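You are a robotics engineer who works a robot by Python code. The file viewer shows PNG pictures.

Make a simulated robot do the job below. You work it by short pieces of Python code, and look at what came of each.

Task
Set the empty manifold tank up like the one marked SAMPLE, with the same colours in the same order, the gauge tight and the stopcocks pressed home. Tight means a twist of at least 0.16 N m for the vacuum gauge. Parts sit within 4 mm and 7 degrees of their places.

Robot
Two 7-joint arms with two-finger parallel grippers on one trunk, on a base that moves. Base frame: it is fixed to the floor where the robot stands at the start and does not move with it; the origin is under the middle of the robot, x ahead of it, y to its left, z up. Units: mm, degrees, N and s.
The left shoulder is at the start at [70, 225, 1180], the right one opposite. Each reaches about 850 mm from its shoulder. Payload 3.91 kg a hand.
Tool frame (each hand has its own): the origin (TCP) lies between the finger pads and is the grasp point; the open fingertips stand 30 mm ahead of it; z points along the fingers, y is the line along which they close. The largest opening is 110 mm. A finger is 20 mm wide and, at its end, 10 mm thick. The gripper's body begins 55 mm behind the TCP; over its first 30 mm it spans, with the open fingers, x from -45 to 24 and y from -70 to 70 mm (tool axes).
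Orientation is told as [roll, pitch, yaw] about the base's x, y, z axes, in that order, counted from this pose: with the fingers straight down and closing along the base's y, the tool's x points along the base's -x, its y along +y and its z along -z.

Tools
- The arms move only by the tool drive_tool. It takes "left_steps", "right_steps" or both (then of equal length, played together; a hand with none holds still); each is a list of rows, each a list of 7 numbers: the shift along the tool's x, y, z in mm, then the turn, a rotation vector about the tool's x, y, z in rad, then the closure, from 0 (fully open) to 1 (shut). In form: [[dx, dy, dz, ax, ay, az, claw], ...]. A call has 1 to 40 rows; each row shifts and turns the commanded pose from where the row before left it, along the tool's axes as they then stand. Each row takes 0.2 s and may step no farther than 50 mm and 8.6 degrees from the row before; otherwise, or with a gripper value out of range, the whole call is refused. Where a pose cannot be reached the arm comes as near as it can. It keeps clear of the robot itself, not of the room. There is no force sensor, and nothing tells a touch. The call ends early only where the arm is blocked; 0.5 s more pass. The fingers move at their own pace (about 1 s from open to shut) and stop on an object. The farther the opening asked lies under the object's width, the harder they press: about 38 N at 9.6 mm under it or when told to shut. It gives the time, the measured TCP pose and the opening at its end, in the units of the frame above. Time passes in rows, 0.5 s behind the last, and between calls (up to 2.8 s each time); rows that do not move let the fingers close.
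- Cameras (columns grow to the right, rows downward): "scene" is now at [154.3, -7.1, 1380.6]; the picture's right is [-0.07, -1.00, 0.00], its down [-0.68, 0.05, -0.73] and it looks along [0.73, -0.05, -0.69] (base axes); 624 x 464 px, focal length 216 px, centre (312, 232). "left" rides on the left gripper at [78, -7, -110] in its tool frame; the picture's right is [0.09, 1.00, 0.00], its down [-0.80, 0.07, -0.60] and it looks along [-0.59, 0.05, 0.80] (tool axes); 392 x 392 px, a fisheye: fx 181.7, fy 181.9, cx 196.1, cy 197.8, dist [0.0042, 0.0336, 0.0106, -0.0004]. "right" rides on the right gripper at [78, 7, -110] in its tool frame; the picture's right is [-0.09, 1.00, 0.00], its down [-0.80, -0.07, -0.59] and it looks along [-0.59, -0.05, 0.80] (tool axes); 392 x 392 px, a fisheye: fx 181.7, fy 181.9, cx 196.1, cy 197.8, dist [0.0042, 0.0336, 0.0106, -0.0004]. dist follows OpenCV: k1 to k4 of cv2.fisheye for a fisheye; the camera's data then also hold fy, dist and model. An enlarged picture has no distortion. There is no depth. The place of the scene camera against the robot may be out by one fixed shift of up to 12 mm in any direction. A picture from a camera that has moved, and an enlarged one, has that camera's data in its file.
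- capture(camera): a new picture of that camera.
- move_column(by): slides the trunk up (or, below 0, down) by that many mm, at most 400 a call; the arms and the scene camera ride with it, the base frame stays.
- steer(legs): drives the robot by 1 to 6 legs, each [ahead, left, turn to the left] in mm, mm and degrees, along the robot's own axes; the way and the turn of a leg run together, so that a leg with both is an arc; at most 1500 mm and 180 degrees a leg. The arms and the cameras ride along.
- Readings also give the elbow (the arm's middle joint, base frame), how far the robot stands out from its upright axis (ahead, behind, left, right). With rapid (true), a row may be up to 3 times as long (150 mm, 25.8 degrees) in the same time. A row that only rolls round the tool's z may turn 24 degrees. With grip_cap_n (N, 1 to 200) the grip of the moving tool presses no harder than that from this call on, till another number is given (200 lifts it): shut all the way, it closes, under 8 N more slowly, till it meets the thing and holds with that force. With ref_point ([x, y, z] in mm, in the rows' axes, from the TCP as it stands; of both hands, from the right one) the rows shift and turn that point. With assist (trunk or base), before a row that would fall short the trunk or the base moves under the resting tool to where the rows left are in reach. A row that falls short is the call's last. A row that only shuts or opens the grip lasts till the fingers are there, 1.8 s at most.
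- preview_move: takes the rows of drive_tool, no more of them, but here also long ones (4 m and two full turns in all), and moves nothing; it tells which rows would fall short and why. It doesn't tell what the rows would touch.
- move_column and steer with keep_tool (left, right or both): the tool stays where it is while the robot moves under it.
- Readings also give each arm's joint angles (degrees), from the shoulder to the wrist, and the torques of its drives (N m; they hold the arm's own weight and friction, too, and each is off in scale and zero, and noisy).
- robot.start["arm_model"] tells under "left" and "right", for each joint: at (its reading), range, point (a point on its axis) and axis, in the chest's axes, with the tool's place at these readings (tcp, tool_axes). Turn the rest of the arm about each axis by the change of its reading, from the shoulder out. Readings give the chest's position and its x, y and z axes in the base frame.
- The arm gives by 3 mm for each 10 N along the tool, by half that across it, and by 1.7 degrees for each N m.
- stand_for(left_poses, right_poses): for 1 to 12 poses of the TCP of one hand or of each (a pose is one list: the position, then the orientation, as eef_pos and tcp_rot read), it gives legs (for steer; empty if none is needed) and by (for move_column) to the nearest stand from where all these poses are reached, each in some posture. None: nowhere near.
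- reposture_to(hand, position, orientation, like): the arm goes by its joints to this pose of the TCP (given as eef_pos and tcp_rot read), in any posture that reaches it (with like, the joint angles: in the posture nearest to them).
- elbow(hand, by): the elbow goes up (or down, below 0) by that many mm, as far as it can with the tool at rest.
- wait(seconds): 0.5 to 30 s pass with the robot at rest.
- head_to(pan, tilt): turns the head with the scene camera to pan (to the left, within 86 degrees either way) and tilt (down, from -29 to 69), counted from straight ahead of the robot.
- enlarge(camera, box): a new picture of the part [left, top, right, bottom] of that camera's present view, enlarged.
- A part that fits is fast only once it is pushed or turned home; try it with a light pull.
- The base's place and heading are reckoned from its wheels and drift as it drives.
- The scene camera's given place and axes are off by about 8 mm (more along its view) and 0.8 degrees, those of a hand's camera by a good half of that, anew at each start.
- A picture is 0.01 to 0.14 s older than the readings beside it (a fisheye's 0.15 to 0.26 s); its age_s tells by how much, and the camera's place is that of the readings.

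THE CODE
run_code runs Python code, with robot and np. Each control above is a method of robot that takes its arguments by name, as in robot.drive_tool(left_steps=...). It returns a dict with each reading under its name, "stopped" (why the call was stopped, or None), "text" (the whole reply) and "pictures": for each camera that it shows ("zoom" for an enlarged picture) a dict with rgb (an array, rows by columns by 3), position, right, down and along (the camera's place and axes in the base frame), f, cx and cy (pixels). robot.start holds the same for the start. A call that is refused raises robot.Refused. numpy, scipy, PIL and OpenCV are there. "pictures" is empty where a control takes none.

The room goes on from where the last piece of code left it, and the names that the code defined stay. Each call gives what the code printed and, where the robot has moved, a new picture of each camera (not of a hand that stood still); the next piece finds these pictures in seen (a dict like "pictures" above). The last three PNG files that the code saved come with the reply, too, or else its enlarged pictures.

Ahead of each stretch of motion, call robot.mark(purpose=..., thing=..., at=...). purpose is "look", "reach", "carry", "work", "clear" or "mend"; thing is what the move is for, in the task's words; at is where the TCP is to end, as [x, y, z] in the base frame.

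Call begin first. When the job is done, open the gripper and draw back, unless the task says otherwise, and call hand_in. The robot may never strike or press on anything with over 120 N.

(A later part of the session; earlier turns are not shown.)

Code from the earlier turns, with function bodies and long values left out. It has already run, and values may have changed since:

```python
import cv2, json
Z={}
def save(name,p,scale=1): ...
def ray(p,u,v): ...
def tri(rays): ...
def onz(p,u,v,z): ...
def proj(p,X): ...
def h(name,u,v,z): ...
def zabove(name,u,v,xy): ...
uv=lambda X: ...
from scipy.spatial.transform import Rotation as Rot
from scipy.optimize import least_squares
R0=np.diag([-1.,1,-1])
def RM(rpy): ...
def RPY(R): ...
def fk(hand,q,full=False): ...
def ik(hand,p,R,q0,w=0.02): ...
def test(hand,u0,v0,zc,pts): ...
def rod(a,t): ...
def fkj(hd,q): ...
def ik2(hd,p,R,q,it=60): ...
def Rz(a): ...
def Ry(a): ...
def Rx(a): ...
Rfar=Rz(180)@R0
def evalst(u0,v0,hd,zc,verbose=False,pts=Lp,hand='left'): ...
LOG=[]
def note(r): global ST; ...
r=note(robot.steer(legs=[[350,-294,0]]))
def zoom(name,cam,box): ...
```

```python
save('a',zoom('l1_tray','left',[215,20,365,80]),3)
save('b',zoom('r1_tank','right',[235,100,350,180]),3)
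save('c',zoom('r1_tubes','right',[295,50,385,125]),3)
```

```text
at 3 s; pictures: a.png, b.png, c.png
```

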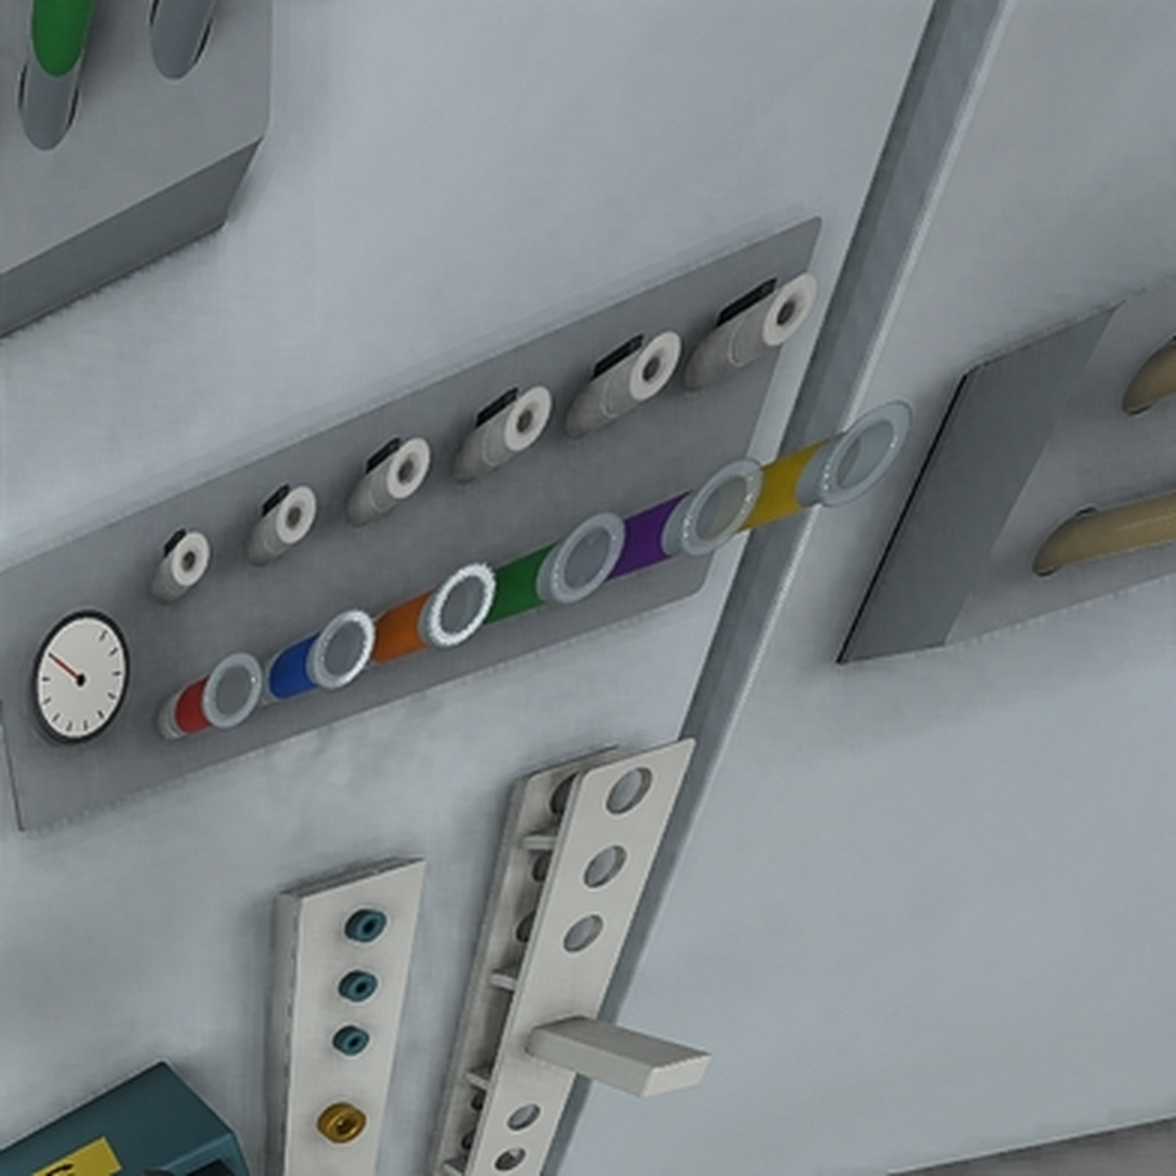

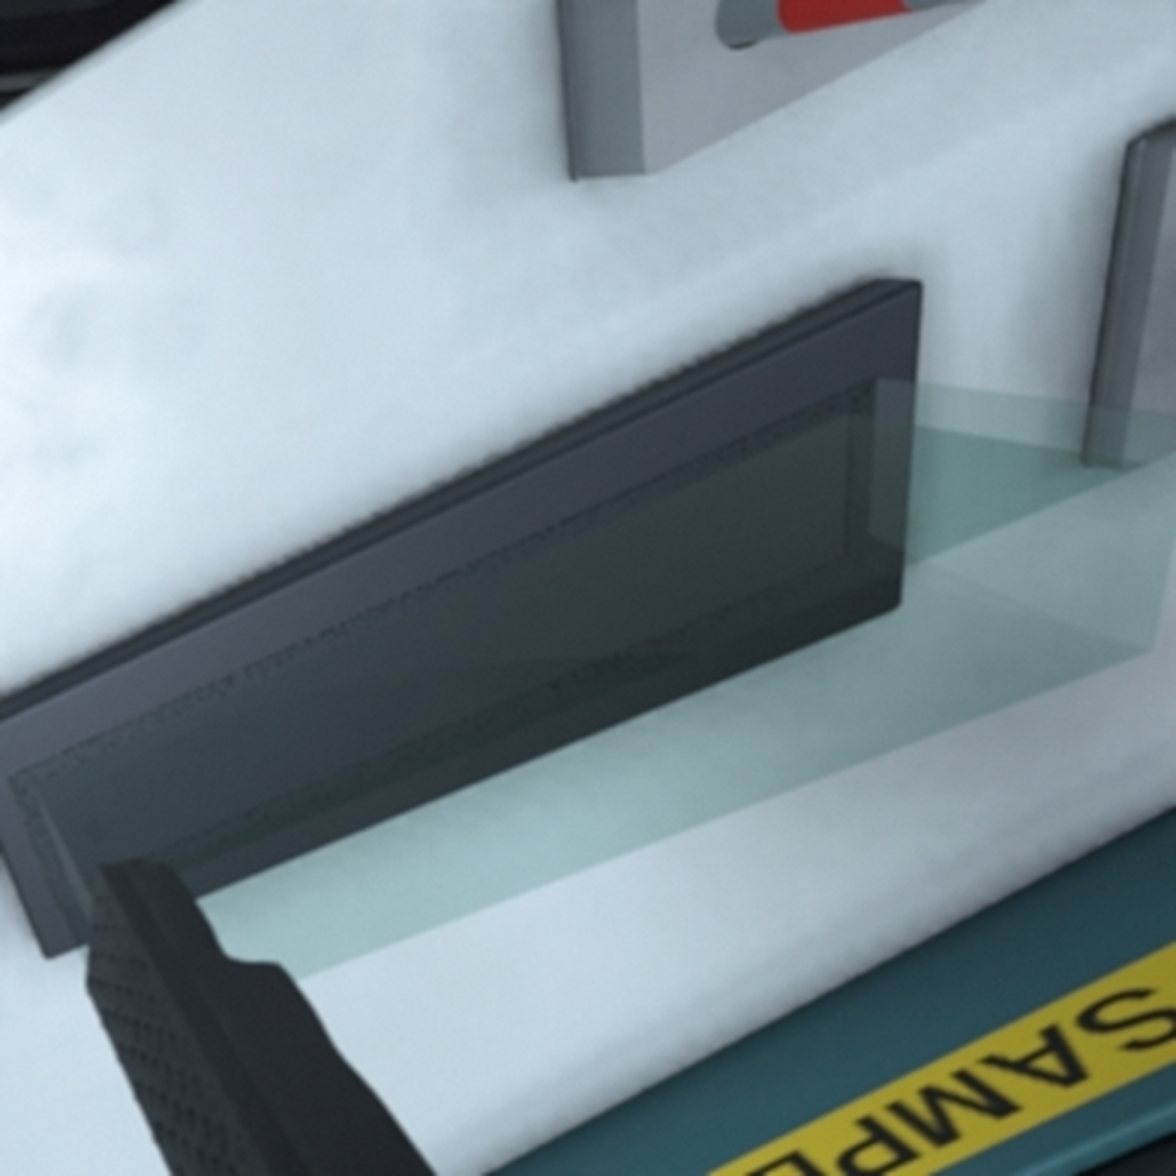

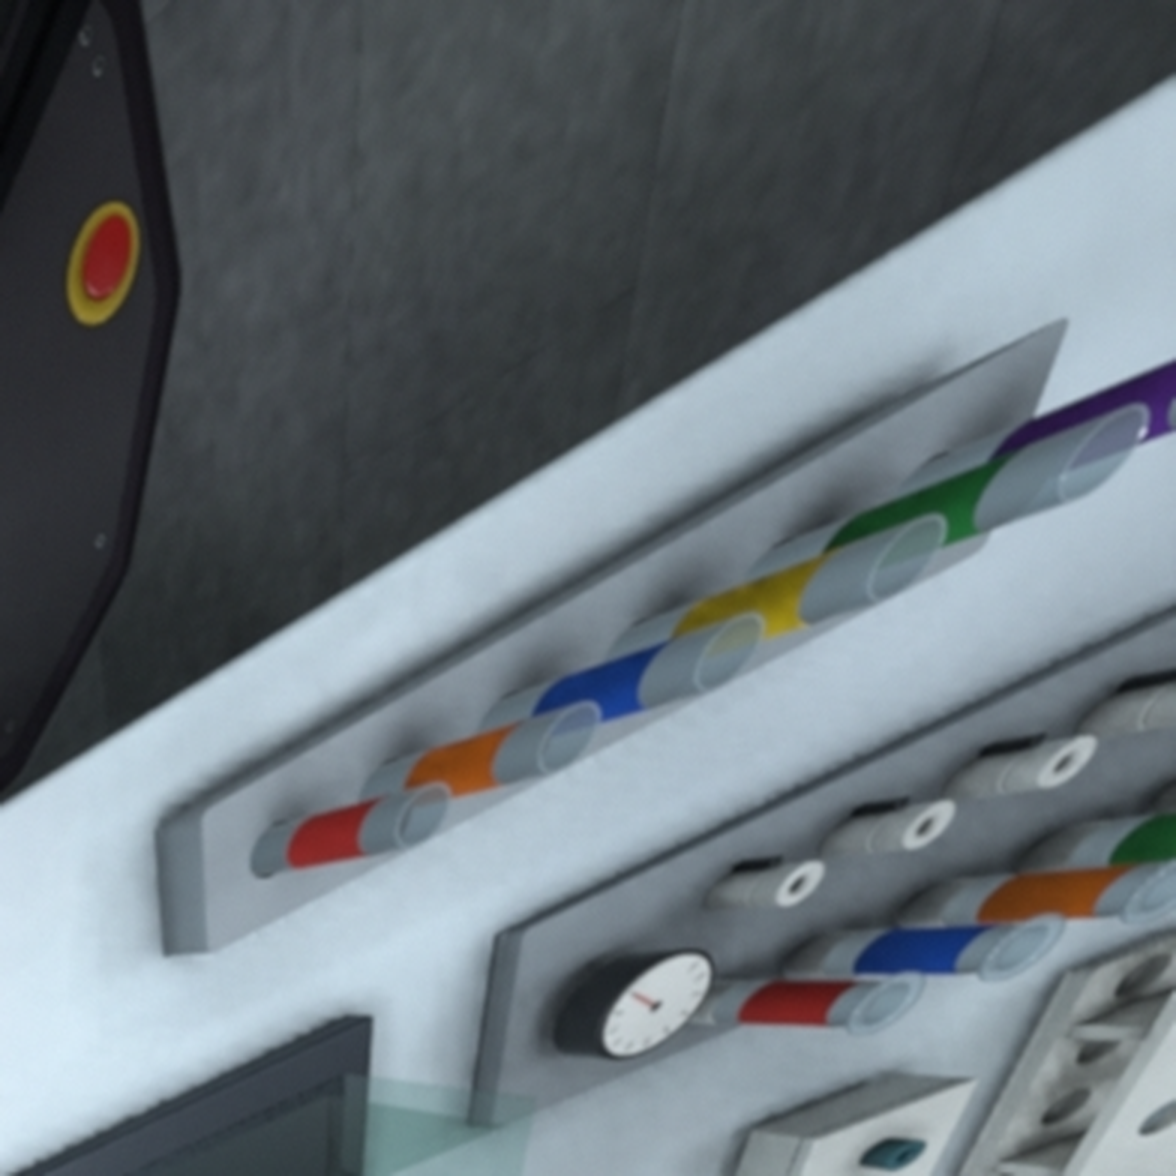

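```python
for k,p in Z.items():
    if 'cam' not in p:
        p['cam']={'L1':'left','L2':'left','R1':'right'}.get(k,'scene'); p['st']=-1
OBS=[]
def ob(pic,s,d,sig=0.7):
    for nm,(u,v) in d.items(): OBS.append((nm,pic,u/s,v/s,sig))
ob('parts',1,dict(s1=(194.5,354.5),s2=(248.5,336.5),s3=(301,319)),1.0)
ob('tray',2,dict(s1=(158,569),s2=(315,516),s3=(467,466),s4=(615,416),s5=(758,369),s6=(896,322),g=(1021,201),cY=(79,331),cP=(238,283),cG=(392,236),cO=(539,190),cB=(683,145),cR=(822,102),tP=(1080,430)))
ob('lidrack',2,dict(p1=(834,527),p2=(800,460),p3=(767,396),pb=(712,285),p4=(665,194),p5=(637,143),p6=(612,92),r1=(437,717),r2=(411,641),r3=(386,569)))
ob('L1',2,dict(s1=(556,278),s2=(477,299),s3=(399,319),cY=(582,408),cP=(501,428),cG=(423,445),cO=(346,462),r1=(639,485)))
ob('R1',2,dict(s1=(654,331),s2=(593,352),s3=(536,372),cY=(691,412),cP=(630,430),r1=(657,455),r2=(658,479),r3=(659,502)))
ob('tank',2,dict(tP=(231,612),tG=(336,576),tY=(438,540),tB=(535,505),tO=(630,472),g=(190,455),s6=(104,539),cR=(54,387),kTBL=(378,198)))
ob('L2',2,dict(tP=(476,278),tG=(409,298),tY=(346,317),tB=(285,336),tO=(226,353),tR=(169,372),kTFR=(82,587),kTBR=(173,635)),1.0)
ob('s1_tank',2,dict(kTBL=(44,418),kTBR=(1028,43),kTFR=(1134,196),kFL=(187,801),kFR=(1107,392),kBR=(1012,243),kBL=(138,603),kiFL=(207,764),kiFR=(1074,385),kiBR=(1005,269),kiBL=(170,611)),1.0)
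ob('l1_tank',3,dict(kTFR=(486,872),kTBR=(603,997),tR=(733,140),tO=(861,58),kFL=(1083,673),kBL=(1118,810),kFR=(649,849),kBR=(724,948)),1.0)
ob('l1_lid',3,dict(p1=(283,478),p2=(268,585),p3=(255,681),pb=(240,826),p4=(221,948),p5=(212,1011),p6=(204,1069),r1=(738,238),r2=(695,372),r3=(657,490),r4=(552,811),r5=(528,886),r6=(506,953),hNR=(779,724),hNL=(882,701),hFR=(760,777),hFL=(862,754),lNR=(160,427),lNL=(381,361),lFL=(259,1079)))
ob('s1_lid',2,dict(p1=(808,546),p2=(817,467),p3=(825,393),pb=(832,271),p4=(848,171),p5=(855,115),p6=(861,62),r1=(378,778),r2=(404,682),r3=(428,594),r4=(497,330),r5=(514,265),r6=(531,204),hNR=(351,347),hNL=(257,375),hFR=(362,310),hFL=(269,338),lNR=(925,580),lNL=(713,657),lFL=(797,65),lFR=(953,24)))
ob('s1_tray',2,dict(s1=(150,658),s2=(317,586),s3=(475,516),s4=(624,451),s5=(766,389),s6=(901,329),g=(1042,192),cY=(87,456),cP=(256,388),cG=(414,324),cO=(565,263),cB=(707,206),cR=(843,151)))
ob('s1_tubes',2,dict(tP=(102,596),tG=(309,494),tY=(503,400),tB=(684,307),tO=(855,224),tR=(1016,143)))
ob('l1_tray',3,dict(s1=(790,310),s2=(655,368),s3=(528,420),s4=(408,468),s5=(296,515),s6=(190,560),g=(81,680),cY=(865,454),cP=(721,508),cG=(587,557),cO=(461,604),cB=(343,649),cR=(232,690)))
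ob('r1_tank',3,dict(kFL=(877,378),kFR=(8,777),kTBL=(1150,650)),1.0)
ob('r1_tubes',3,dict(tR=(424,816),tO=(570,735),tB=(729,650),tY=(907,556),tG=(1105,452),g=(656,1005),s6=(799,883),s5=(928,824),s4=(1067,762),cR=(885,1003),cB=(1021,947),kTFL=(532,1097)))
CAMC={c:np.zeros(6) for c in ('scene','left','right')}
STC={}
BASEC=np.zeros(3)
def campose(p,camc=None,stc=None,basec=None):
    camc=CAMC if camc is None else camc; stc=STC if stc is None else stc; basec=BASEC if basec is None else basec
    R=np.array([p['right'],p['down'],p['along']]).T; o=np.array(p['position'],float)
    c=camc[p['cam']]+stc.get((p['cam'],p['st']),0)
    o=o+R@c[:3]; R=R@cv2.Rodrigues(np.radians(c[3:]))[0]
    if p['st']==-1:
        Q=Rz(basec[2]);o=Q@o+[basec[0],basec[1],0];R=Q@R
    return o,R
def corr(p,**k):
    if isinstance(p,str):p=Z[p]
    o,R=campose(p,**k);q=dict(p);q['position']=o;q['right'],q['down'],q['along']=R.T;return q
PTS={}
def bundle(sp=0.4,sr=0.08,verbose=True,extra=None):
    global BASEC
    cnt={}
    for o in OBS: cnt.setdefault(o[0],set()).add((Z[o[1]]['cam'],Z[o[1]]['st']))
    names=[n for n in cnt if len(cnt[n])>1]
    obs=[o for o in OBS if o[0] in names]
    sts=sorted({(Z[o[1]]['cam'],Z[o[1]]['st']) for o in obs})
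    pics=sorted({o[1] for o in obs})
    byp={k:(np.array([names.index(o[0]) for o in obs if o[1]==k]),np.array([o[2:4] for o in obs if o[1]==k]),np.array([o[4] for o in obs if o[1]==k])) for k in pics}
    X0=np.array([tri([ray(corr(o[1]),o[2],o[3]) for o in obs if o[0]==n])[0] for n in names])
    cams=('scene','left','right')
    x0=np.r_[np.concatenate([CAMC[c] for c in cams]),BASEC,np.zeros(6*len(sts)),X0.ravel()]
    def un(x): return {c:x[6*i:6*i+6] for i,c in enumerate(cams)},{s:x[21+6*i:27+6*i] for i,s in enumerate(sts)},x[18:21],x[21+6*len(sts):].reshape(-1,3)
    def f(x,det=False):
        cc,sc_,bc,X=un(x);r=[]
        for k in pics:
            i,uv_,sg=byp[k];r.append(((proj(corr(k,camc=cc,stc=sc_,basec=bc),X[i])-uv_)/sg[:,None]).ravel())
        if det:return r
        r+=[cc['scene']/[8,8,10,.6,.6,.6],cc['left']/[3,3,3,.35,.35,.35],cc['right']/[3,3,3,.35,.35,.35],bc/[15,15,1.]]
        r+=[sc_[s]/([sp]*3+[sr]*3) for s in sts]
        if extra: r.append(extra(dict(zip(names,X)),cc))
        return np.concatenate(r)
    s=least_squares(f,x0,loss='soft_l1',f_scale=2.0,x_scale='jac')
    cc,sc_,BASEC,X=un(s.x);CAMC.update(cc);STC.update(sc_);PTS.update(dict(zip(names,X)))
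    if verbose:
        for c in cams:print(c,np.round(cc[c],2).tolist())
        print('base',BASEC)
        for k,r in zip(pics,f(s.x,True)):
            r=r.reshape(-1,2)*byp[k][2][:,None];w=np.argmax(np.hypot(*r.T))
            print(k,'rms %.2f'%np.sqrt((r**2).mean()),'worst',names[byp[k][0][w]],r[w],'stc',np.round(sc_[(Z[k]['cam'],Z[k]['st'])],2).tolist())
bundle()
for n in sorted(PTS): print(n,PTS[n],uv(PTS[n]))
```

```text
scene [-2.65, 6.77, 5.62, -0.11, -0.24, -0.04]
left [-1.08, -0.16, 4.64, 0.03, 0.11, -0.12]
right [0.31, 0.84, -6.41, -0.28, 0.1, 0.09]
base [-1.3  0.7  0.1]
L1 rms 0.30 worst cO [0.2 0.7] stc [-0.12, 0.04, 0.04, 0.02, 0.03, -0.01]
L2 rms 0.54 worst tP [-1.6  0.2] stc [-0.12, 0.04, 0.04, 0.02, 0.03, -0.01]
R1 rms 0.49 worst cY [1.  0.7] stc [0.04, 0.08, -0.04, -0.01, 0.01, 0.02]
l1_lid rms 0.24 worst pb [0.4 0.4] stc [0.1, -0.04, 0.03, -0.02, -0.02, 0.0]
l1_tank rms 0.58 worst kBL [ 1.4 -0.7] stc [0.1, -0.04, 0.03, -0.02, -0.02, 0.0]
l1_tray rms 0.21 worst s2 [-0.3 -0.3] stc [0.1, -0.04, 0.03, -0.02, -0.02, 0.0]
lidrack rms 0.15 worst p1 [-0.3 -0.3] stc [-0.07, 0.1, -0.06, -0.03, -0.05, 0.04]
parts rms 0.56 worst s3 [-0.7 -0.6] stc [-0.07, 0.1, -0.06, -0.03, -0.05, 0.04]
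r1_tank rms 0.38 worst kFL [-0.6 -0.4] stc [-0.03, -0.06, -0.04, -0.01, -0.0, -0.01]
r1_tubes rms 0.26 worst tR [ 0.1 -0.7] stc [-0.03, -0.06, -0.04, -0.01, -0.0, -0.01]
s1_lid rms 0.21 worst pb [0.4 0.5] stc [0.06, -0.08, 0.07, 0.03, 0.04, -0.04]
s1_tank rms 0.32 worst kTBL [ 0.8 -0.3] stc [0.06, -0.08, 0.07, 0.03, 0.04, -0.04]
s1_tray rms 0.21 worst cO [-0.1  0.5] stc [0.06, -0.08, 0.07, 0.03, 0.04, -0.04]
s1_tubes rms 0.21 worst tY [-0.2 -0.3] stc [0.06, -0.08, 0.07, 0.03, 0.04, -0.04]
tank rms 0.27 worst tO [ 0.5 -0. ] stc [-0.07, 0.1, -0.06, -0.03, -0.05, 0.04]
tray rms 0.18 worst g [-0.3 -0.4] stc [-0.07, 0.1, -0.06, -0.03, -0.05, 0.04]
cB [719.6  43.4 872. ] [ 687.4 -217.4  872. ]
cG [690.6 115.2 872. ] [ 686.1 -139.9  872. ]
cO [705.1  79.3 871.9] [ 686.7 -178.6  871.9]
cP [676.4 151.2 871.9] [ 685.7 -101.2  871.9]
cR [734.1   7.3 872.1] [ 688.  -256.2  872.1]
cY [661.9 187.2 872.1] [685.  -62.5 872.1]
g [730.6 -44.3 837. ] [ 666.2 -303.2  837. ]
hFL [851.2 272.3 903.2] [892.3 -50.8 903.2]
hFR [860.3 251.5 902.3] [893.3 -73.5 902.3]
hNL [838.  266.7 902.6] [877.9 -51.3 902.6]
hNR [846.4 245.3 902.2] [878.1 -74.3 902.2]
kBL [ 805.8 -122.5  804. ] [ 708.4 -403.2  804. ]
kBR [ 904.4 -375.3  807.3] [ 709.8 -674.5  807.3]
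kFL [ 749.7 -145.2  807.2] [ 647.9 -404.2  807.2]
kFR [ 849.9 -397.2  807.8] [ 651.1 -675.4  807.8]
kTBL [ 803.4 -124.2  904.2] [ 705.5 -403.9  904.2]
kTBR [ 904.3 -375.7  903.8] [ 709.6 -674.8  903.8]
kTFR [ 849.7 -397.3  904.2] [ 650.9 -675.4  904.2]
lFL [1031.3  249.1  822.4] [1052.  -137.   822.4]
lNL [777.1 145.4 825. ] [ 777.7 -142.7  825. ]
lNR [798.4  91.  824.4] [ 778.  -201.1  824.4]
p1 [806.9 126.1 835.1] [ 798.5 -171.4  835.1]
p2 [835.3 137.3 835.1] [ 829.  -171.1  835.1]
p3 [863.7 148.7 835.2] [ 859.6 -170.7  835.2]
p4 [961.1 187.3 836.6] [ 964.4 -169.6  836.6]
p5 [990.3 199.2 835.7] [ 995.9 -168.9  835.7]
p6 [1018.6  210.2  836. ] [1026.3 -168.8  836. ]
pb [912.3 168.2 838.3] [ 912.  -169.9  838.3]
r1 [743.4 217.4 832.9] [771.9 -63.4 832.9]
r2 [771.8 228.6 833.1] [802.5 -63.2 833.1]
r3 [800.2 239.8 833.2] [832.9 -62.9 833.2]
r4 [898.4 278.7 834. ] [938.6 -61.8 834. ]
r5 [927.5 291.3 833.1] [970.3 -60.4 833.1]
r6 [955.5 302.1 833.4] [1000.3  -60.4  833.4]
s1 [620.7 170.8 831.5] [640.7 -63.  831.5]
s2 [635.1 135.  831.3] [ 641.3 -101.6  831.3]
s3 [649.5  98.9 831.3] [ 641.8 -140.4  831.3]
s4 [663.8  62.9 831.4] [ 642.2 -179.2  831.4]
s5 [678.   26.8 831.2] [ 642.6 -217.9  831.2]
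s6 [692.7  -9.1 831. ] [ 643.4 -256.7  831. ]
tB [ 632.6 -155.3  897.1] [ 534.9 -371.7  897.1]
tG [603.8 -83.3 897.4] [ 533.8 -294.2  897.4]
tO [ 646.6 -191.3  897.1] [ 535.1 -410.3  897.1]
tP [589.5 -47.5 897.9] [ 533.3 -255.6  897.9]
tR [ 661.2 -227.5  897.5] [ 535.7 -449.3  897.5]
tY [ 617.9 -119.5  897.1] [ 534.1 -333.   897.1]
at 3 s; pictures: none, as the robot has not moved
```

```python
from scipy.spatial.transform import Slerp
TH=21.75;U=Rz(TH)[:,0];V=Rz(TH)[:,1];RT=Rz(TH);EZ=np.array([0,0,1.])
def uv(X): return np.asarray(X)@RT
def W(u,v,z): return RT@np.array([u,v,z],float)
def pose(hand='left',st=None):
    st=ST if st is None else st
    return np.array(st[hand+'_eef_pos'],float),RM(st[hand+'_tcp_rot'])
CL={'left':0.,'right':0.}
def cl(op): return float(np.clip(1-op/110.,0,1))
def plan(p0,Ra,wps,c0,step=42,ang=7.8,rnd=40,ease=True):
    """wps: (pos,R,claw); rounded corners, eased ends; returns absolute poses"""
    Ps=[np.array(p0,float)];Rs=[Ra];Cs=[c0]
    for p,R,c in wps:
        Ps.append(Ps[-1] if p is None else np.array(p,float));Rs.append(Rs[-1] if R is None else R);Cs.append(Cs[-1] if c is None else c)
    Ps=np.array(Ps);RR=Rot.from_matrix(np.array(Rs))
    seg=np.array([max(np.linalg.norm(Ps[i+1]-Ps[i])/step,np.degrees((RR[i].inv()*RR[i+1]).magnitude())/ang,1e-3) for i in range(len(Ps)-1)])
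    T=np.r_[0,np.cumsum(seg)];sl=Slerp(T,RR)
    lin=lambda t:np.array([np.interp(t,T,Ps[:,k]) for k in range(3)])
    def at(t):
        for i in range(1,len(T)-1):
            w=min(rnd/step,seg[i-1]*.45,seg[i]*.45)
            if abs(t-T[i])<w:
                s=(t-T[i]+w)/(2*w);return (1-s)**2*lin(T[i]-w)+2*s*(1-s)*Ps[i]+s*s*lin(T[i]+w)
        return lin(t)
    L=T[-1]
    if ease and L>2.0:
        n=int(np.ceil(L+1.2));w=np.ones(n);w[0]=.5;w[-1]=.3
        if n>4:w[-2]=.7;n+=1;w=np.insert(w,1,1.)
    else:
        n=max(1,int(np.ceil(L-1e-6)));w=np.ones(n)
    ts=np.minimum(np.cumsum(w)/w.sum()*L,L)
    return [(at(t),sl(t).as_matrix(),float(np.interp(t,T,Cs))) for t in ts]
def rows(p0,Ra,path):
    out=[];p=np.array(p0,float);R=Ra
    for q,Q,c in path:
        out.append([float(x) for x in np.r_[R.T@(q-p),Rot.from_matrix(R.T@Q).as_rotvec(),c]]);p,R=q,Q
    return out
def mk(wps,hand='left',**k):
    p,R=pose(hand);return rows(p,R,plan(p,R,wps,CL[hand],**k))
def show(hand='left'):
    p,R=pose(hand)
    print(hand,'t',ST['time'],'uvz',np.round(uv(p),2).tolist(),'rpy',np.round(RPY(RT.T@R),2).tolist(),'open',ST[hand+'_opening'],'q',ST[hand+'_joint angles'],'tau',ST[hand+'_joint torques'],'chest z',ST['chest position'][2],'stopped',ST['stopped'])
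def drive(rw,hand='left',**k):
    r=note(robot.drive_tool(**{hand+'_steps':rw},**k));CL[hand]=rw[-1][6];show(hand);return r
def prev(rw,hand='left'):
    r=robot.preview_move(**{hand+'_steps':rw});print(len(rw),'rows:',r['text']);return r
for n in ['hFL','hFR','hNL','hNR','r1','r6','kFL','kFR','kBR','kTBL','kTBR','kTFR']:print(n,uv(PTS[n]))
c=corr('s1_tank');print([uv(onz(c,u/2,v/2,807.4)) for u,v in [(207,764),(1074,385),(1005,269),(170,611)]])
print([uv(onz(c,u/2,v/2,807.4)) for u,v in [(187,801),(1107,392),(1012,243),(138,603)]])
c=corr('s1_lid');print([uv(onz(c,u/2,v/2,833.2)) for u,v in [(278,853),(465,788),(605,161),(472,196)]])
print('table',uv(tri([ray(corr('s1_tubes'),1187/2,315/2),ray(corr('r1_tubes'),157/3,830/3)])[0]),uv(tri([ray(corr('l1_tank'),879/3,489/3),ray(corr('r1_tank'),573/3,180/3)])[0]))
RF=RT@Rfar
RR_=RT@Rz(-90)@R0
hc=(PTS['r1']+PTS['r2']+PTS['r3']+PTS['r4']+PTS['r5']+PTS['r6'])/6;print(uv(hc))
hu,hv,_=uv(hc)
rw=mk([(W(770,-230,1050),RT@Rz(-60)@R0,cl(70)),(W(hu,hv,965),RR_,cl(44))],rnd=120)
prev(rw+[[0,0,35,0,0,0,cl(44)]]*2)
```

```text
hFL [891.6 -62.5 903.2]
hFR [892.3 -85.2 902.3]
hNL [877.2 -62.8 902.6]
hNR [877.  -85.8 902.2]
r1 [771.  -73.5 832.9]
r6 [999.4 -73.5 833.4]
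kFL [ 642.6 -412.7  807.2]
kFR [ 642.2 -683.9  807.8]
kBR [ 700.9 -683.7  807.3]
kTBL [ 700.2 -413.1  904.2]
kTBR [ 700.7 -684.   903.8]
kTFR [ 642.  -683.9  904.2]
[array([ 649.3, -419.6,  807.4]), array([ 648.6, -676.3,  807.4]), array([ 693.3, -677. ,  807.4]), array([ 694.9, -420. ,  807.4])]
[array([ 642.2, -412.8,  807.4]), array([ 642.3, -683.9,  807.4]), array([ 700.8, -683.5,  807.4]), array([ 701. , -412.6,  807.4])]
[array([758.3, -53.3, 833.2]), array([756.4, -97.4, 833.2]), array([1012. ,  -95.1,  833.2]), array([1014.1,  -52.3,  833.2])]
table [ 505.8 -481.2  791.8] [ 555.6 -480.5  790.3]
[885.2 -73.6 833.3]
15 rows: left hand would fall short: row 8, 9 (row 8: joint 3, 5 at its end (1 is at the shoulder); short by 34.0 mm and 5.0 degrees; another posture of the arm reaches the last pose; with assist the robot looks for a place from which the rows are in reach)
at 3 s; pictures: scene
```

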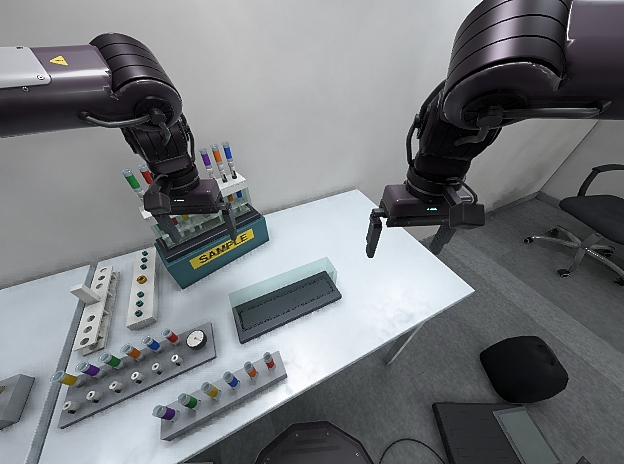

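```python
def topview(pic,z,u0,u1,v0,v1,res=4):
    """rectify onto the plane z; rows: u falling, columns: v falling"""
    p=corr(pic);us=u1-(np.arange(int((u1-u0)*res))+.5)/res;vs=v1-(np.arange(int((v1-v0)*res))+.5)/res
    G=us[:,None,None]*U+vs[None,:,None]*V+z*EZ
    m=(proj(p,G.reshape(-1,3))-.5).reshape(len(us),len(vs),2).astype(np.float32)
    return cv2.remap(np.ascontiguousarray(p['rgb']),m[...,0],m[...,1],cv2.INTER_CUBIC)
def grid(im,u0,u1,v0,v1,res,d=10,col=(255,0,0)):
    im=im.copy();o=im.copy()
    for u in np.arange(np.ceil(u0/d)*d,u1,d):
        y=int(round((u1-u)*res-.5));cv2.line(o,(0,y),(im.shape[1],y),col,1);cv2.putText(im,'%g'%u,(1,y-2),0,.4,(255,255,0),1);cv2.putText(o,'%g'%u,(1,y-2),0,.4,(255,255,0),1)
    for v in np.arange(np.ceil(v0/d)*d,v1,d):
        x=int(round((v1-v)*res-.5));cv2.line(o,(x,0),(x,im.shape[0]),col,1);cv2.putText(im,'%g'%v,(x+2,11),0,.4,(255,255,0),1);cv2.putText(o,'%g'%v,(x+2,11),0,.4,(255,255,0),1)
    return cv2.addWeighted(im,.65,o,.35,0)
def tv(pic,z,u0,u1,v0,v1,res=8,d=10): return grid(topview(pic,z,u0,u1,v0,v1,res),u0,u1,v0,v1,res,d)
zoom('s1_rackn','scene',[68,315,118,360]);zoom('s1_rackf','scene',[88,255,128,290]);zoom('l1_rackn','left',[322,85,362,125]);zoom('l1_rackf','left',[322,160,362,200])
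a=np.hstack([tv(k,833.2,745,795,-105,-45,10) for k in ('s1_rackn','l1_rackn')]);b=np.hstack([tv(k,833.2,975,1025,-105,-45,10) for k in ('s1_rackf','l1_rackf')])
save('a',np.vstack([b,a]))
zoom('s1_tankl','scene',[225,288,275,345]);zoom('s1_tankr','scene',[300,252,350,305])
a=np.hstack([tv('s1_tankl',807.4,630,715,-460,-400,10),tv('s1_tankr',807.4,630,715,-695,-635,10)])
save('b',np.clip(a*1.8,0,255))
```

```text
at 3 s; pictures: a.png, b.png
```

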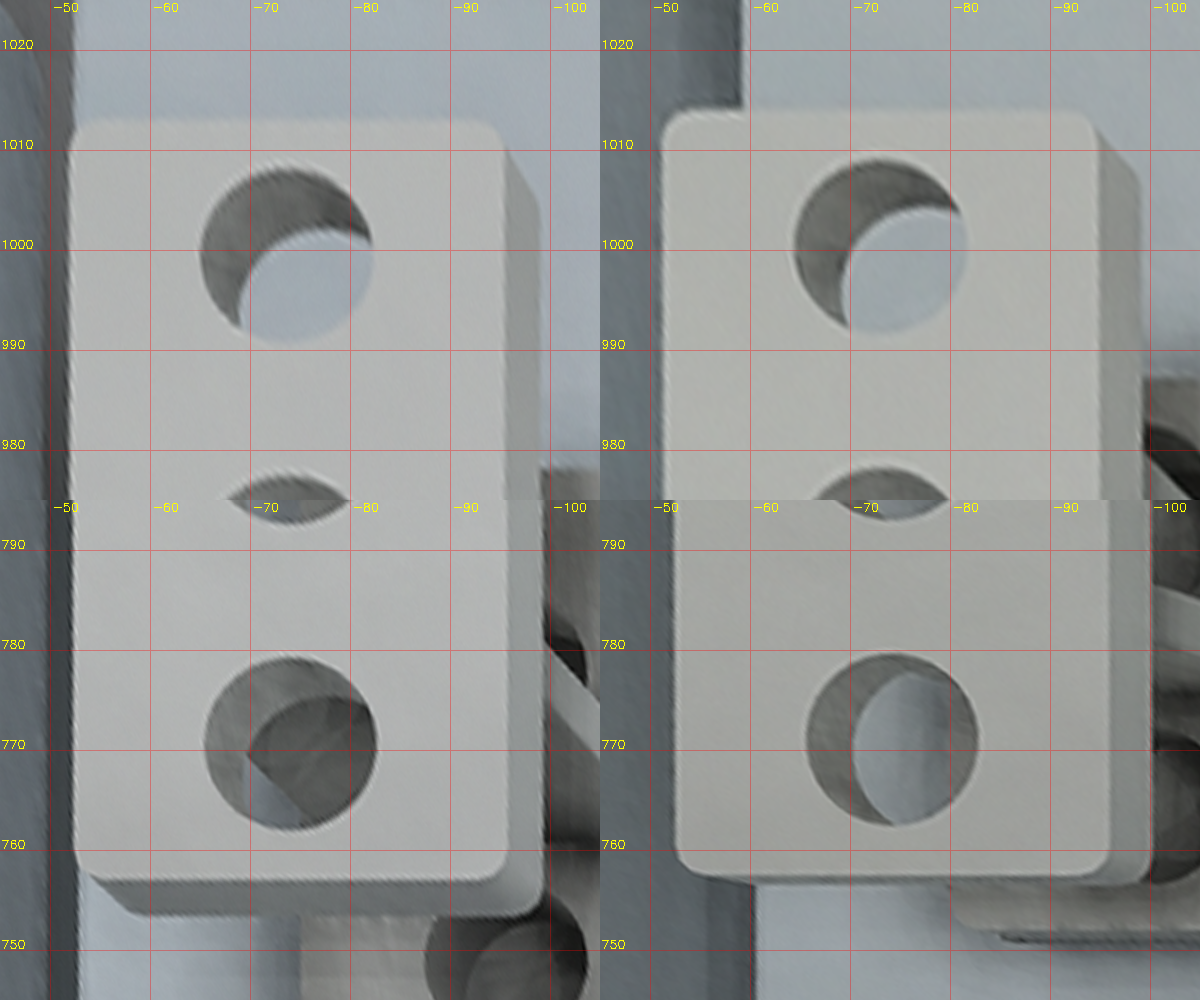

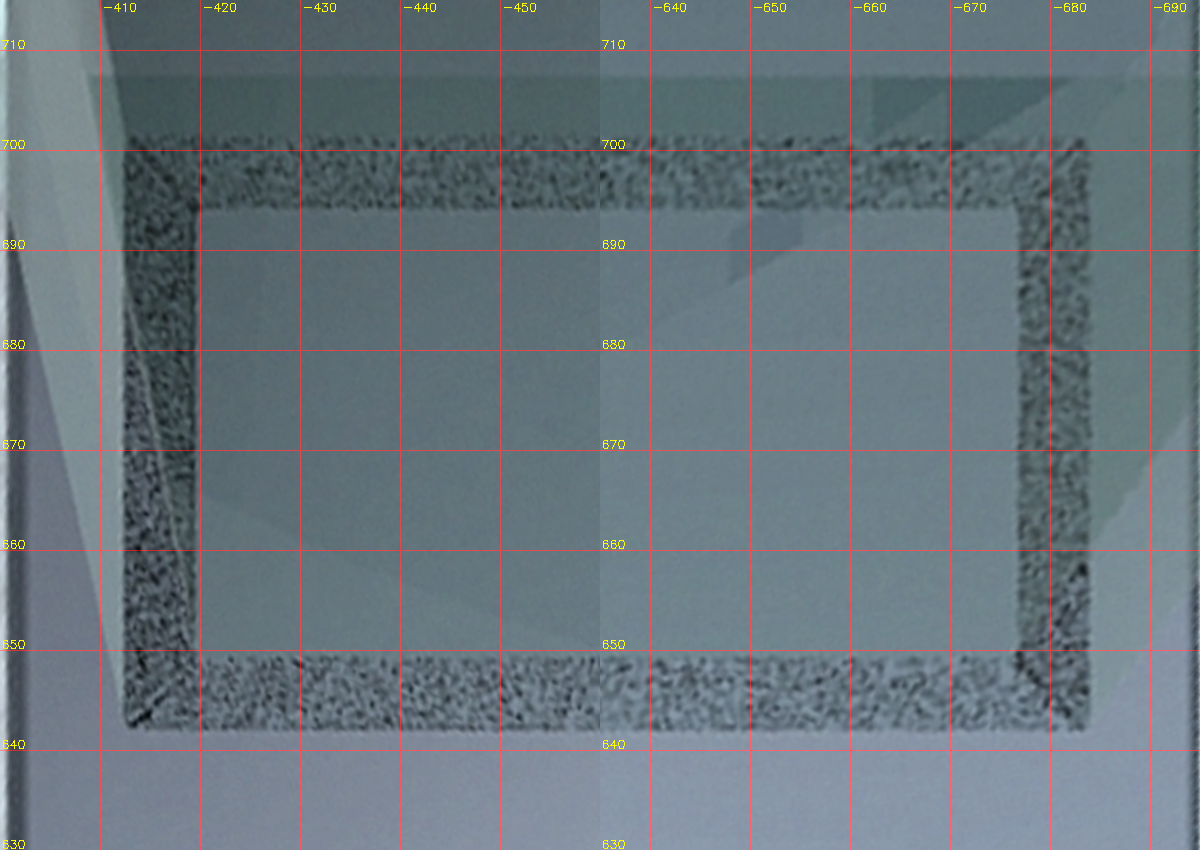

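```python
c0=uv(ST['chest position']);print(c0)
Lp=[('mid',(770,-230,1050),Rz(-60)@R0),('rackhov',(885,-74,965),Rz(-90)@R0),('rack',(885,-74,895),Rz(-90)@R0),('rackup',(720,-120,1030),Rz(-90)@R0),('tankhov',(671,-548,1030),Rfar),('tank',(671,-548,910),Rfar),
('tubeR',(530,-456,915),Rfar),('tubeP',(530,-262,915),Rfar),('tubePh',(530,-262,955),Rfar),('mid',(610,-330,1030),Rfar),('p1h',(671,-434,1030),Rfar),('p6h',(671,-662,1030),Rfar),('p6',(671,-662,940),Rfar),
('lid',(910,-182,835),Ry(-20)@Rfar),('lidv',(910,-182,835),Rfar),('lidh',(880,-183,930),Ry(-20)@Rfar),('tanklid',(671,-548,950),Rz(-90)@Ry(-20)@Rfar),
('stop1',(640,-71,845),Rfar),('stop6',(640,-265,845),Rfar),('stop6h',(640,-300,980),Rfar),('p6',(671,-662,975),Rfar),('cart1',(684,-71,845),Ry(-30)@Rfar),('cart6',(684,-265,845),Ry(-30)@Rfar),('c1',(671,-434,1000),Ry(-30)@Rfar),('c6',(671,-662,1020),Ry(-30)@Rfar)]
print([x[0] for x in Lp])
for zc in (1240,1280,1310,1340):
    print(zc,np.round(evalst(c0[0],c0[1],-21.7,zc,False,Lp)))
evalst(c0[0],c0[1],-21.7,1310,True,Lp)
```

```text
[ 226.  -414.9 1180. ]
['mid', 'rackhov', 'rack', 'rackup', 'tankhov', 'tank', 'tubeR', 'tubeP', 'tubePh', 'mid', 'p1h', 'p6h', 'p6', 'lid', 'lidv', 'lidh', 'tanklid', 'stop1', 'stop6', 'stop6h', 'p6', 'cart1', 'cart6', 'c1', 'c6']
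1240 [   1.    8.   15. -112.   19.   24.   14.  -37.  -66.    5.   18.   15.   14.   26.   21.   23.   29.   21.   18.    6.   15.   15.   15.   13.    9.]
1280 [  4.  12.  20. -57.  18.  24.  19.   0. -36.   7.  19.  15.  14.  27.  25.  29.  31.  31.  23.   8.  15.  14.  21.  13.   9.]
1310 [  6.  16.  23. -21.  18.  25.  22.   5.  -7.   8.  19.  15.  13.  27.  28.  33.  33.  33.  27.   9.  15.  18.  26.  12.   9.]
1340 [ 9. 19. 27.  2. 18. 25. 23.  9.  3. 11. 19. 15. 13. 27. 24. 37. 35. 34. 31. 11. 15. 21. 31. 10.  9.]
mid [ 122.   67. -130.  105.  -78.    9.   86.] 0.0 6 elbow [ 579.  -23. 1371.]
rackhov [  98.   61. -124.   58.  -68.   18.   20.] 0.0 16 elbow [ 611.  -51. 1321.]
rack [  84.   57. -119.   50.  -61.   18.   20.] 0.0 23 elbow [ 622.  -68. 1282.]
rackup [  97.   92. -100.  110.  -84.   -1.   39.] 20.6 0 elbow [ 488.   46. 1308.]
tankhov [ 109.   15. -118.   96.  -66.   16.   12.] 0.0 18 elbow [ 653. -279. 1399.]
tank [  93.   12. -121.   87.  -59.    5.    7.] 0.0 25 elbow [ 662. -299. 1317.]
tubeR [  93.   22. -122.  122.  -62.  -13.   27.] 0.0 22 elbow [ 670. -246. 1315.]
tubeP [  83.   76. -122.  139.  -64.  -29.  -12.] 0.0 5 elbow [ 556.    5. 1289.]
tubePh [  87.   79. -116.  144.  -73.  -23.   -6.] 7.0 0 elbow [ 545.   14. 1298.]
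mid [ 115.   60. -123.  136.  -74.    2.    4.] 0.0 8 elbow [ 606.  -55. 1373.]
p1h [ 114.   35. -123.  114.  -65.   11.    7.] 0.0 19 elbow [ 648. -170. 1407.]
p6h [ 107.   -8. -121.   70.  -64.   27.   11.] 0.0 15 elbow [ 613. -390. 1389.]
p6 [  93.  -10. -121.   62.  -63.   18.    6.] 0.0 13 elbow [ 617. -401. 1319.]
lid [  78.   55. -120.   67.  -35.   -5.  -51.] 0.0 27 elbow [ 624.  -76. 1263.]
lidv [  75.   38. -119.   36.  -56.   22.  -60.] 0.0 28 elbow [ 653. -159. 1236.]
lidh [  85.   70. -108.   87.  -51.  -13.  -53.] 0.0 33 elbow [ 584.  -20. 1293.]
tanklid [  87.   33. -108.  102.  -51.   -6.  -93.] 0.0 33 elbow [ 667. -187. 1291.]
stop1 [  69.   95. -114.  107.  -47.  -10.  -61.] 0.0 33 elbow [ 472.   53. 1306.]
stop6 [  69.   67. -109.  112.  -57.  -21.  -28.] 0.0 27 elbow [ 583.  -25. 1258.]
stop6h [  98.   67. -114.  127.  -75.   -7.  -10.] 0.0 9 elbow [ 593.  -29. 1321.]
p6 [  96.   -8. -117.   64.  -67.   18.    6.] 0.0 15 elbow [ 621. -393. 1336.]
cart1 [  69.  100. -129.  112.   -1.  -25.  -77.] 0.0 18 elbow [ 444.   61. 1312.]
cart6 [  61.   72. -114.  118.  -19.  -53.  -50.] 0.0 26 elbow [ 559.   -4. 1251.]
c1 [ 109.   24. -126.  125.  -72.  -27.   30.] 0.0 12 elbow [ 660. -228. 1389.]
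c6 [ 107.  -14. -120.   81.  -72.   -5.   26.] 0.0 9 elbow [ 594. -416. 1384.]
at 3 s; pictures: none, as the robot has not moved
```

```python
robot.mark(purpose='reach',thing='tube rack',at=W(hu,hv,965).tolist())
r=note(robot.move_column(by=160,keep_tool='both'));show();show('right')
rw=mk([(W(790,-230,1040),RT@Rz(-60)@R0,cl(70)),(W(hu,hv,965),RR_,cl(44))],rnd=120)
prev(rw+[[0,0,35,0,0,0,cl(44)]]*2);
```

```text
left t 6.2 uvz [761.7, -407.03, 1064.5] rpy [0.0, 0.1, -21.95] open 110.0 q [114.3, 37.9, -125.1, 99.5, -67.6, 15.4, 148.8] tau [14.89, -0.84, 6.12, -3.29, -0.25, 0.18, -0.1] chest z 1337.9 stopped None
right t 6.2 uvz [528.74, -734.3, 1099.1] rpy [0.0, 0.2, -21.95] open 110.2 q [125.1, 43.5, -125.7, 122.9, -68.3, 15.4, 164.5] tau [13.47, -1.58, 7.17, -2.1, -0.13, 0.02, -0.06] chest z 1337.9 stopped None
14 rows: every row is in reach
at 6 s; pictures: scene
```

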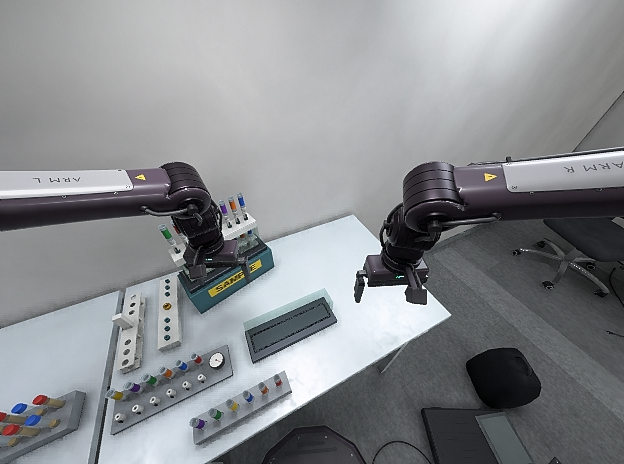

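```python
def hz(name,u,v,z,s=2): return uv(onz(corr(name),u/s,v/s,z))
def zab(name,u,v,q,s=2):
    o,d=ray(corr(name),u/s,v/s);xy=W(*q)[:2];t=((xy-o[:2])@d[:2])/(d[:2]@d[:2]);return uv(o+t*d)
ZT=791.5
A=hz('plinth',370,884,ZT);B=hz('plinth',1088,518,ZT);C=hz('plinth',146,712,ZT);print('plinth',A,B,C)
zt=zab('plinth',342,574,A)[2];a=hz('plinth',346,539,zt);b=hz('plinth',1070,218,zt);c=hz('plinth',147,405,zt);print('base',a,b,c,zab('plinth',341,486,a))
cen=(b+c)/2;G=zab('sample_top',598,604,cen);zl=G[2];print('lid',G,zl-zt)
print([hz('sample_top',u,v,zl) for u,v in [(243,795),(1044,520),(104,722)]])
pp=np.array([hz('sample_top',u,v,zl) for u,v in [(240,725),(341,692),(438,659),(751,557),(835,530),(916,503)]]);print(pp,np.linalg.norm(np.diff(pp,axis=0),axis=1))
fl=hz('sample_top',243,795,zl);print('skirt',zab('sample_top',250,898,fl)-[0,0,zt])
for nm,(u,v) in dict(porttop=(751,518),collarb=(752,455),stoptop=(752,414),cartb=(752,408),white=(752,347),bandb=(752,306),bandt=(752,172),top=(752,128)).items(): print(nm,round(zab('sample_top',u,v,pp[3])[2]-zl,1),end='; ')
save('a',zoom('l2_fing','left',[70,130,320,290]),3)
```

```text
plinth [ 856.  -275.5  791.5] [ 941.3 -576.5  791.5] [ 972.3 -241.7  791.5]
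base [ 872.2 -284.3  900.9] [ 952.9 -567.   900.9] [ 968.8 -256.3  900.9] [ 872.1 -284.4  918. ]
lid [ 960.9 -411.5 1043.9] 142.94806463564737
[array([ 888.1, -287.8, 1043.9]), array([ 963.3, -546.3, 1043.9]), array([ 943.7, -271.5, 1043.9])]
[[ 927.3 -300.9 1043.9]
 [ 935.7 -330.4 1043.9]
 [ 944.8 -360.  1043.9]
 [ 973.6 -462.  1043.9]
 [ 981.7 -491.4 1043.9]
 [ 990.4 -520.9 1043.9]] [ 30.6  31.  106.   30.5  30.8]
skirt [ 888.3 -286.9  117.8]
porttop 10.1; collarb 26.0; stoptop 36.2; cartb 37.7; white 52.5; bandb 62.2; bandt 93.1; top 102.9;
at 6 s; pictures: a.png
```

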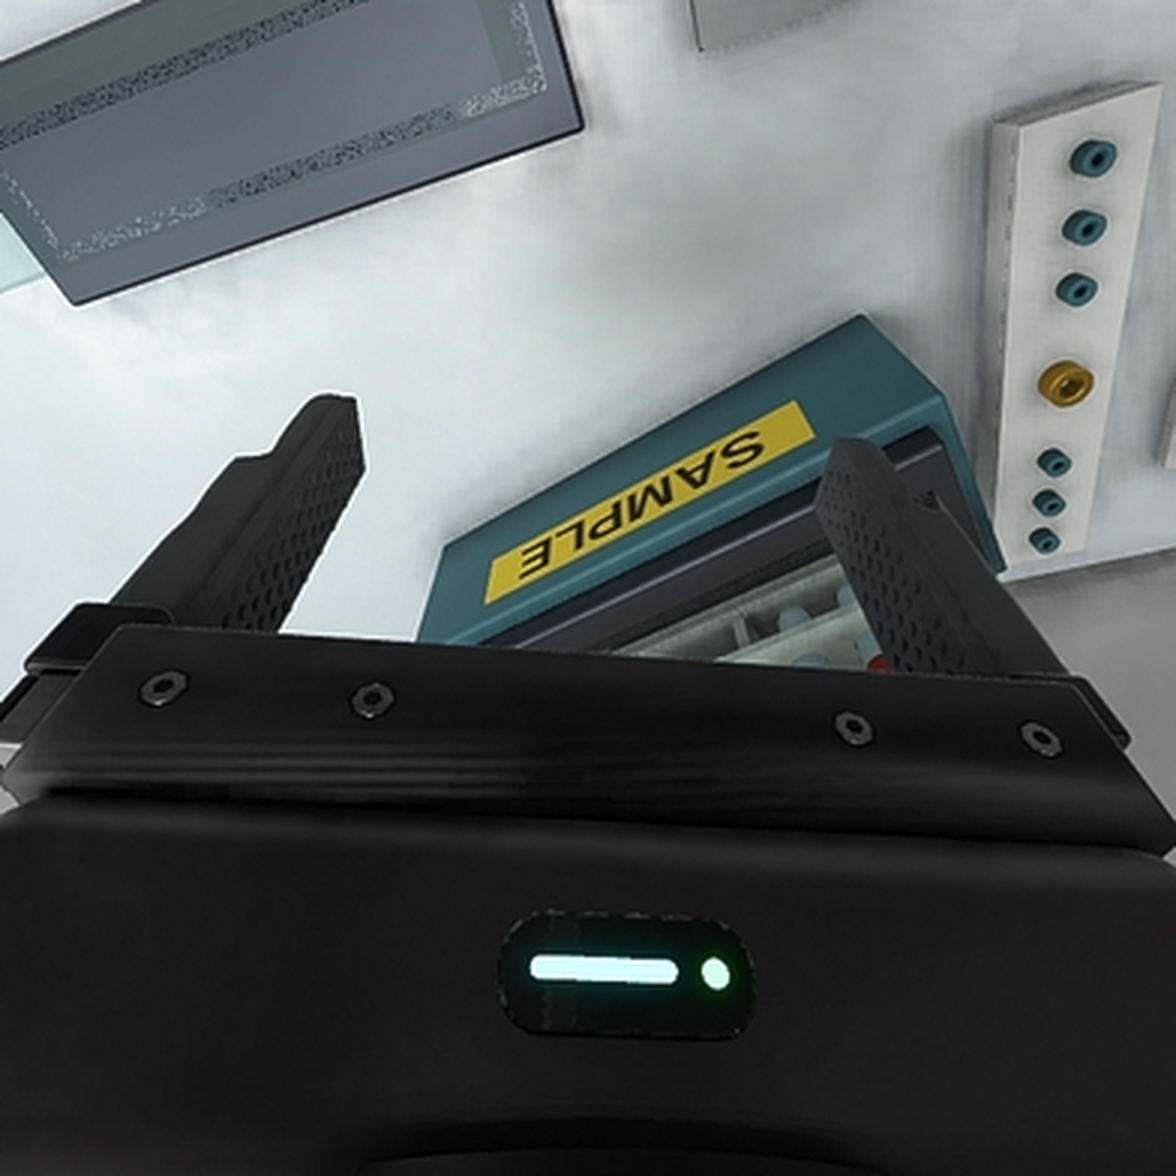

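```python
def intool(name,u,v,s,axis,val,hand='left'):
    p=corr(name);o,d=ray(p,u/s,v/s);P,R=pose(hand,LOG[Z[name]['st']]);o=R.T@(o-P);d=R.T@d
    return o+d*(val-o[axis])/d[axis]
for (u,v,y) in [(356,396,-55),(366,467,-55),(836,438,55),(814,505,55)]: print(intool('l2_fing',u,v,3,1,y))
zoom('s2_tank','scene',[238,285,345,365]);zoom('s2_lid','scene',[100,270,195,380]);zoom('s2_tray','scene',[100,340,240,440]);zoom('s2_tubes','scene',[185,368,300,448])
r=drive(rw)
```

```text
[  6.8 -55.   28.8]
[-12.1 -55.   29.3]
[ 6.4 55.  28.8]
[-12.1  55.   27.9]
left t 9.5 uvz [886.74, -73.63, 966.7] rpy [-0.1, -0.1, -89.95] open 44.6 q [94.1, 61.0, -124.8, 57.0, -64.0, 18.2, 21.7] tau [13.14, -0.21, 3.9, -3.91, -0.16, -0.04, -0.05] chest z 1344.4 stopped None
at 10 s; pictures: scene, left, 040_zoom.png, 041_zoom.png, 042_zoom.png
```

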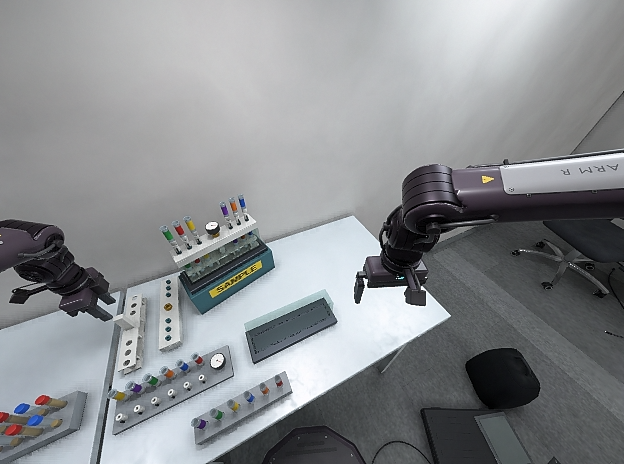

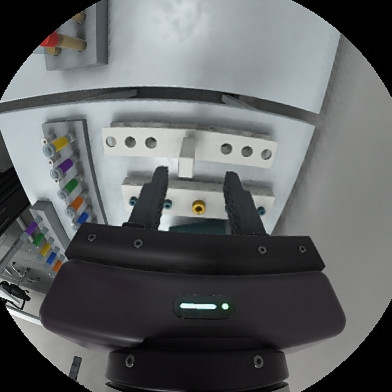

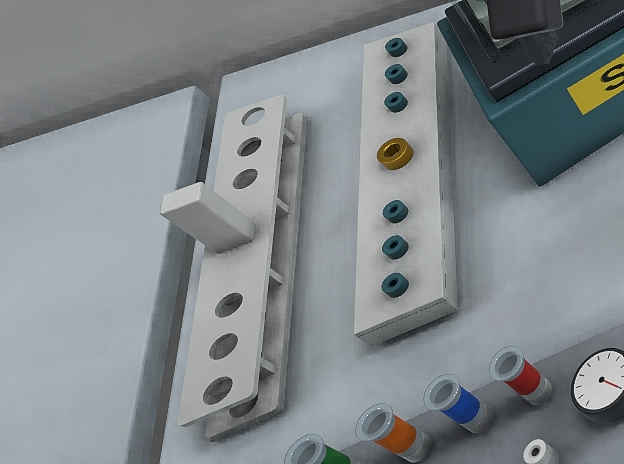

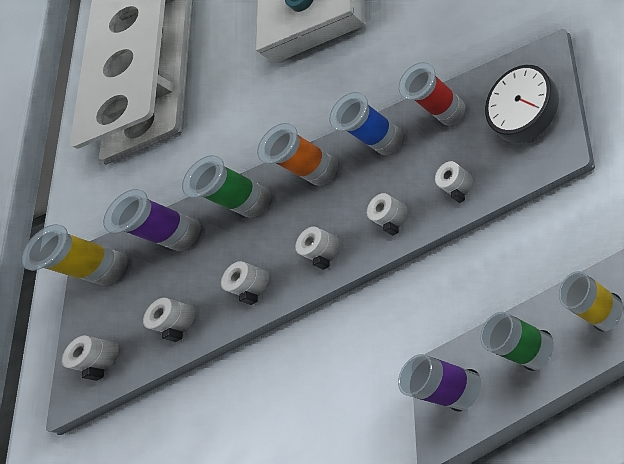

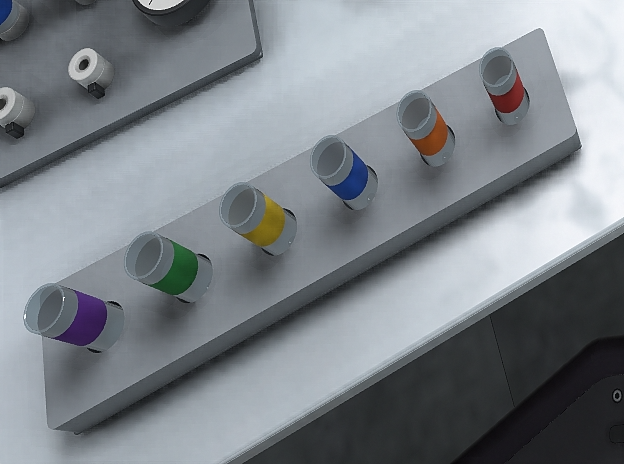

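```python
save('a',zoom('l3_rack','left',[95,115,285,225]),3)
save('b',zoom('l3_tray','left',[35,115,105,235]),3)
zoom('l3_rn','left',[100,110,170,180]);zoom('l3_rf','left',[212,115,282,185]);zoom('l3_h','left',[155,130,225,220])
zoom('s3_tank','scene',[238,285,345,365]);zoom('s3_lid','scene',[100,270,195,380]);zoom('s3_tray','scene',[100,340,240,440]);zoom('s3_tubes','scene',[185,368,300,448])
save('c',Z['l3_h'],3)
```

```text
at 10 s; pictures: a.png, b.png, c.png
```

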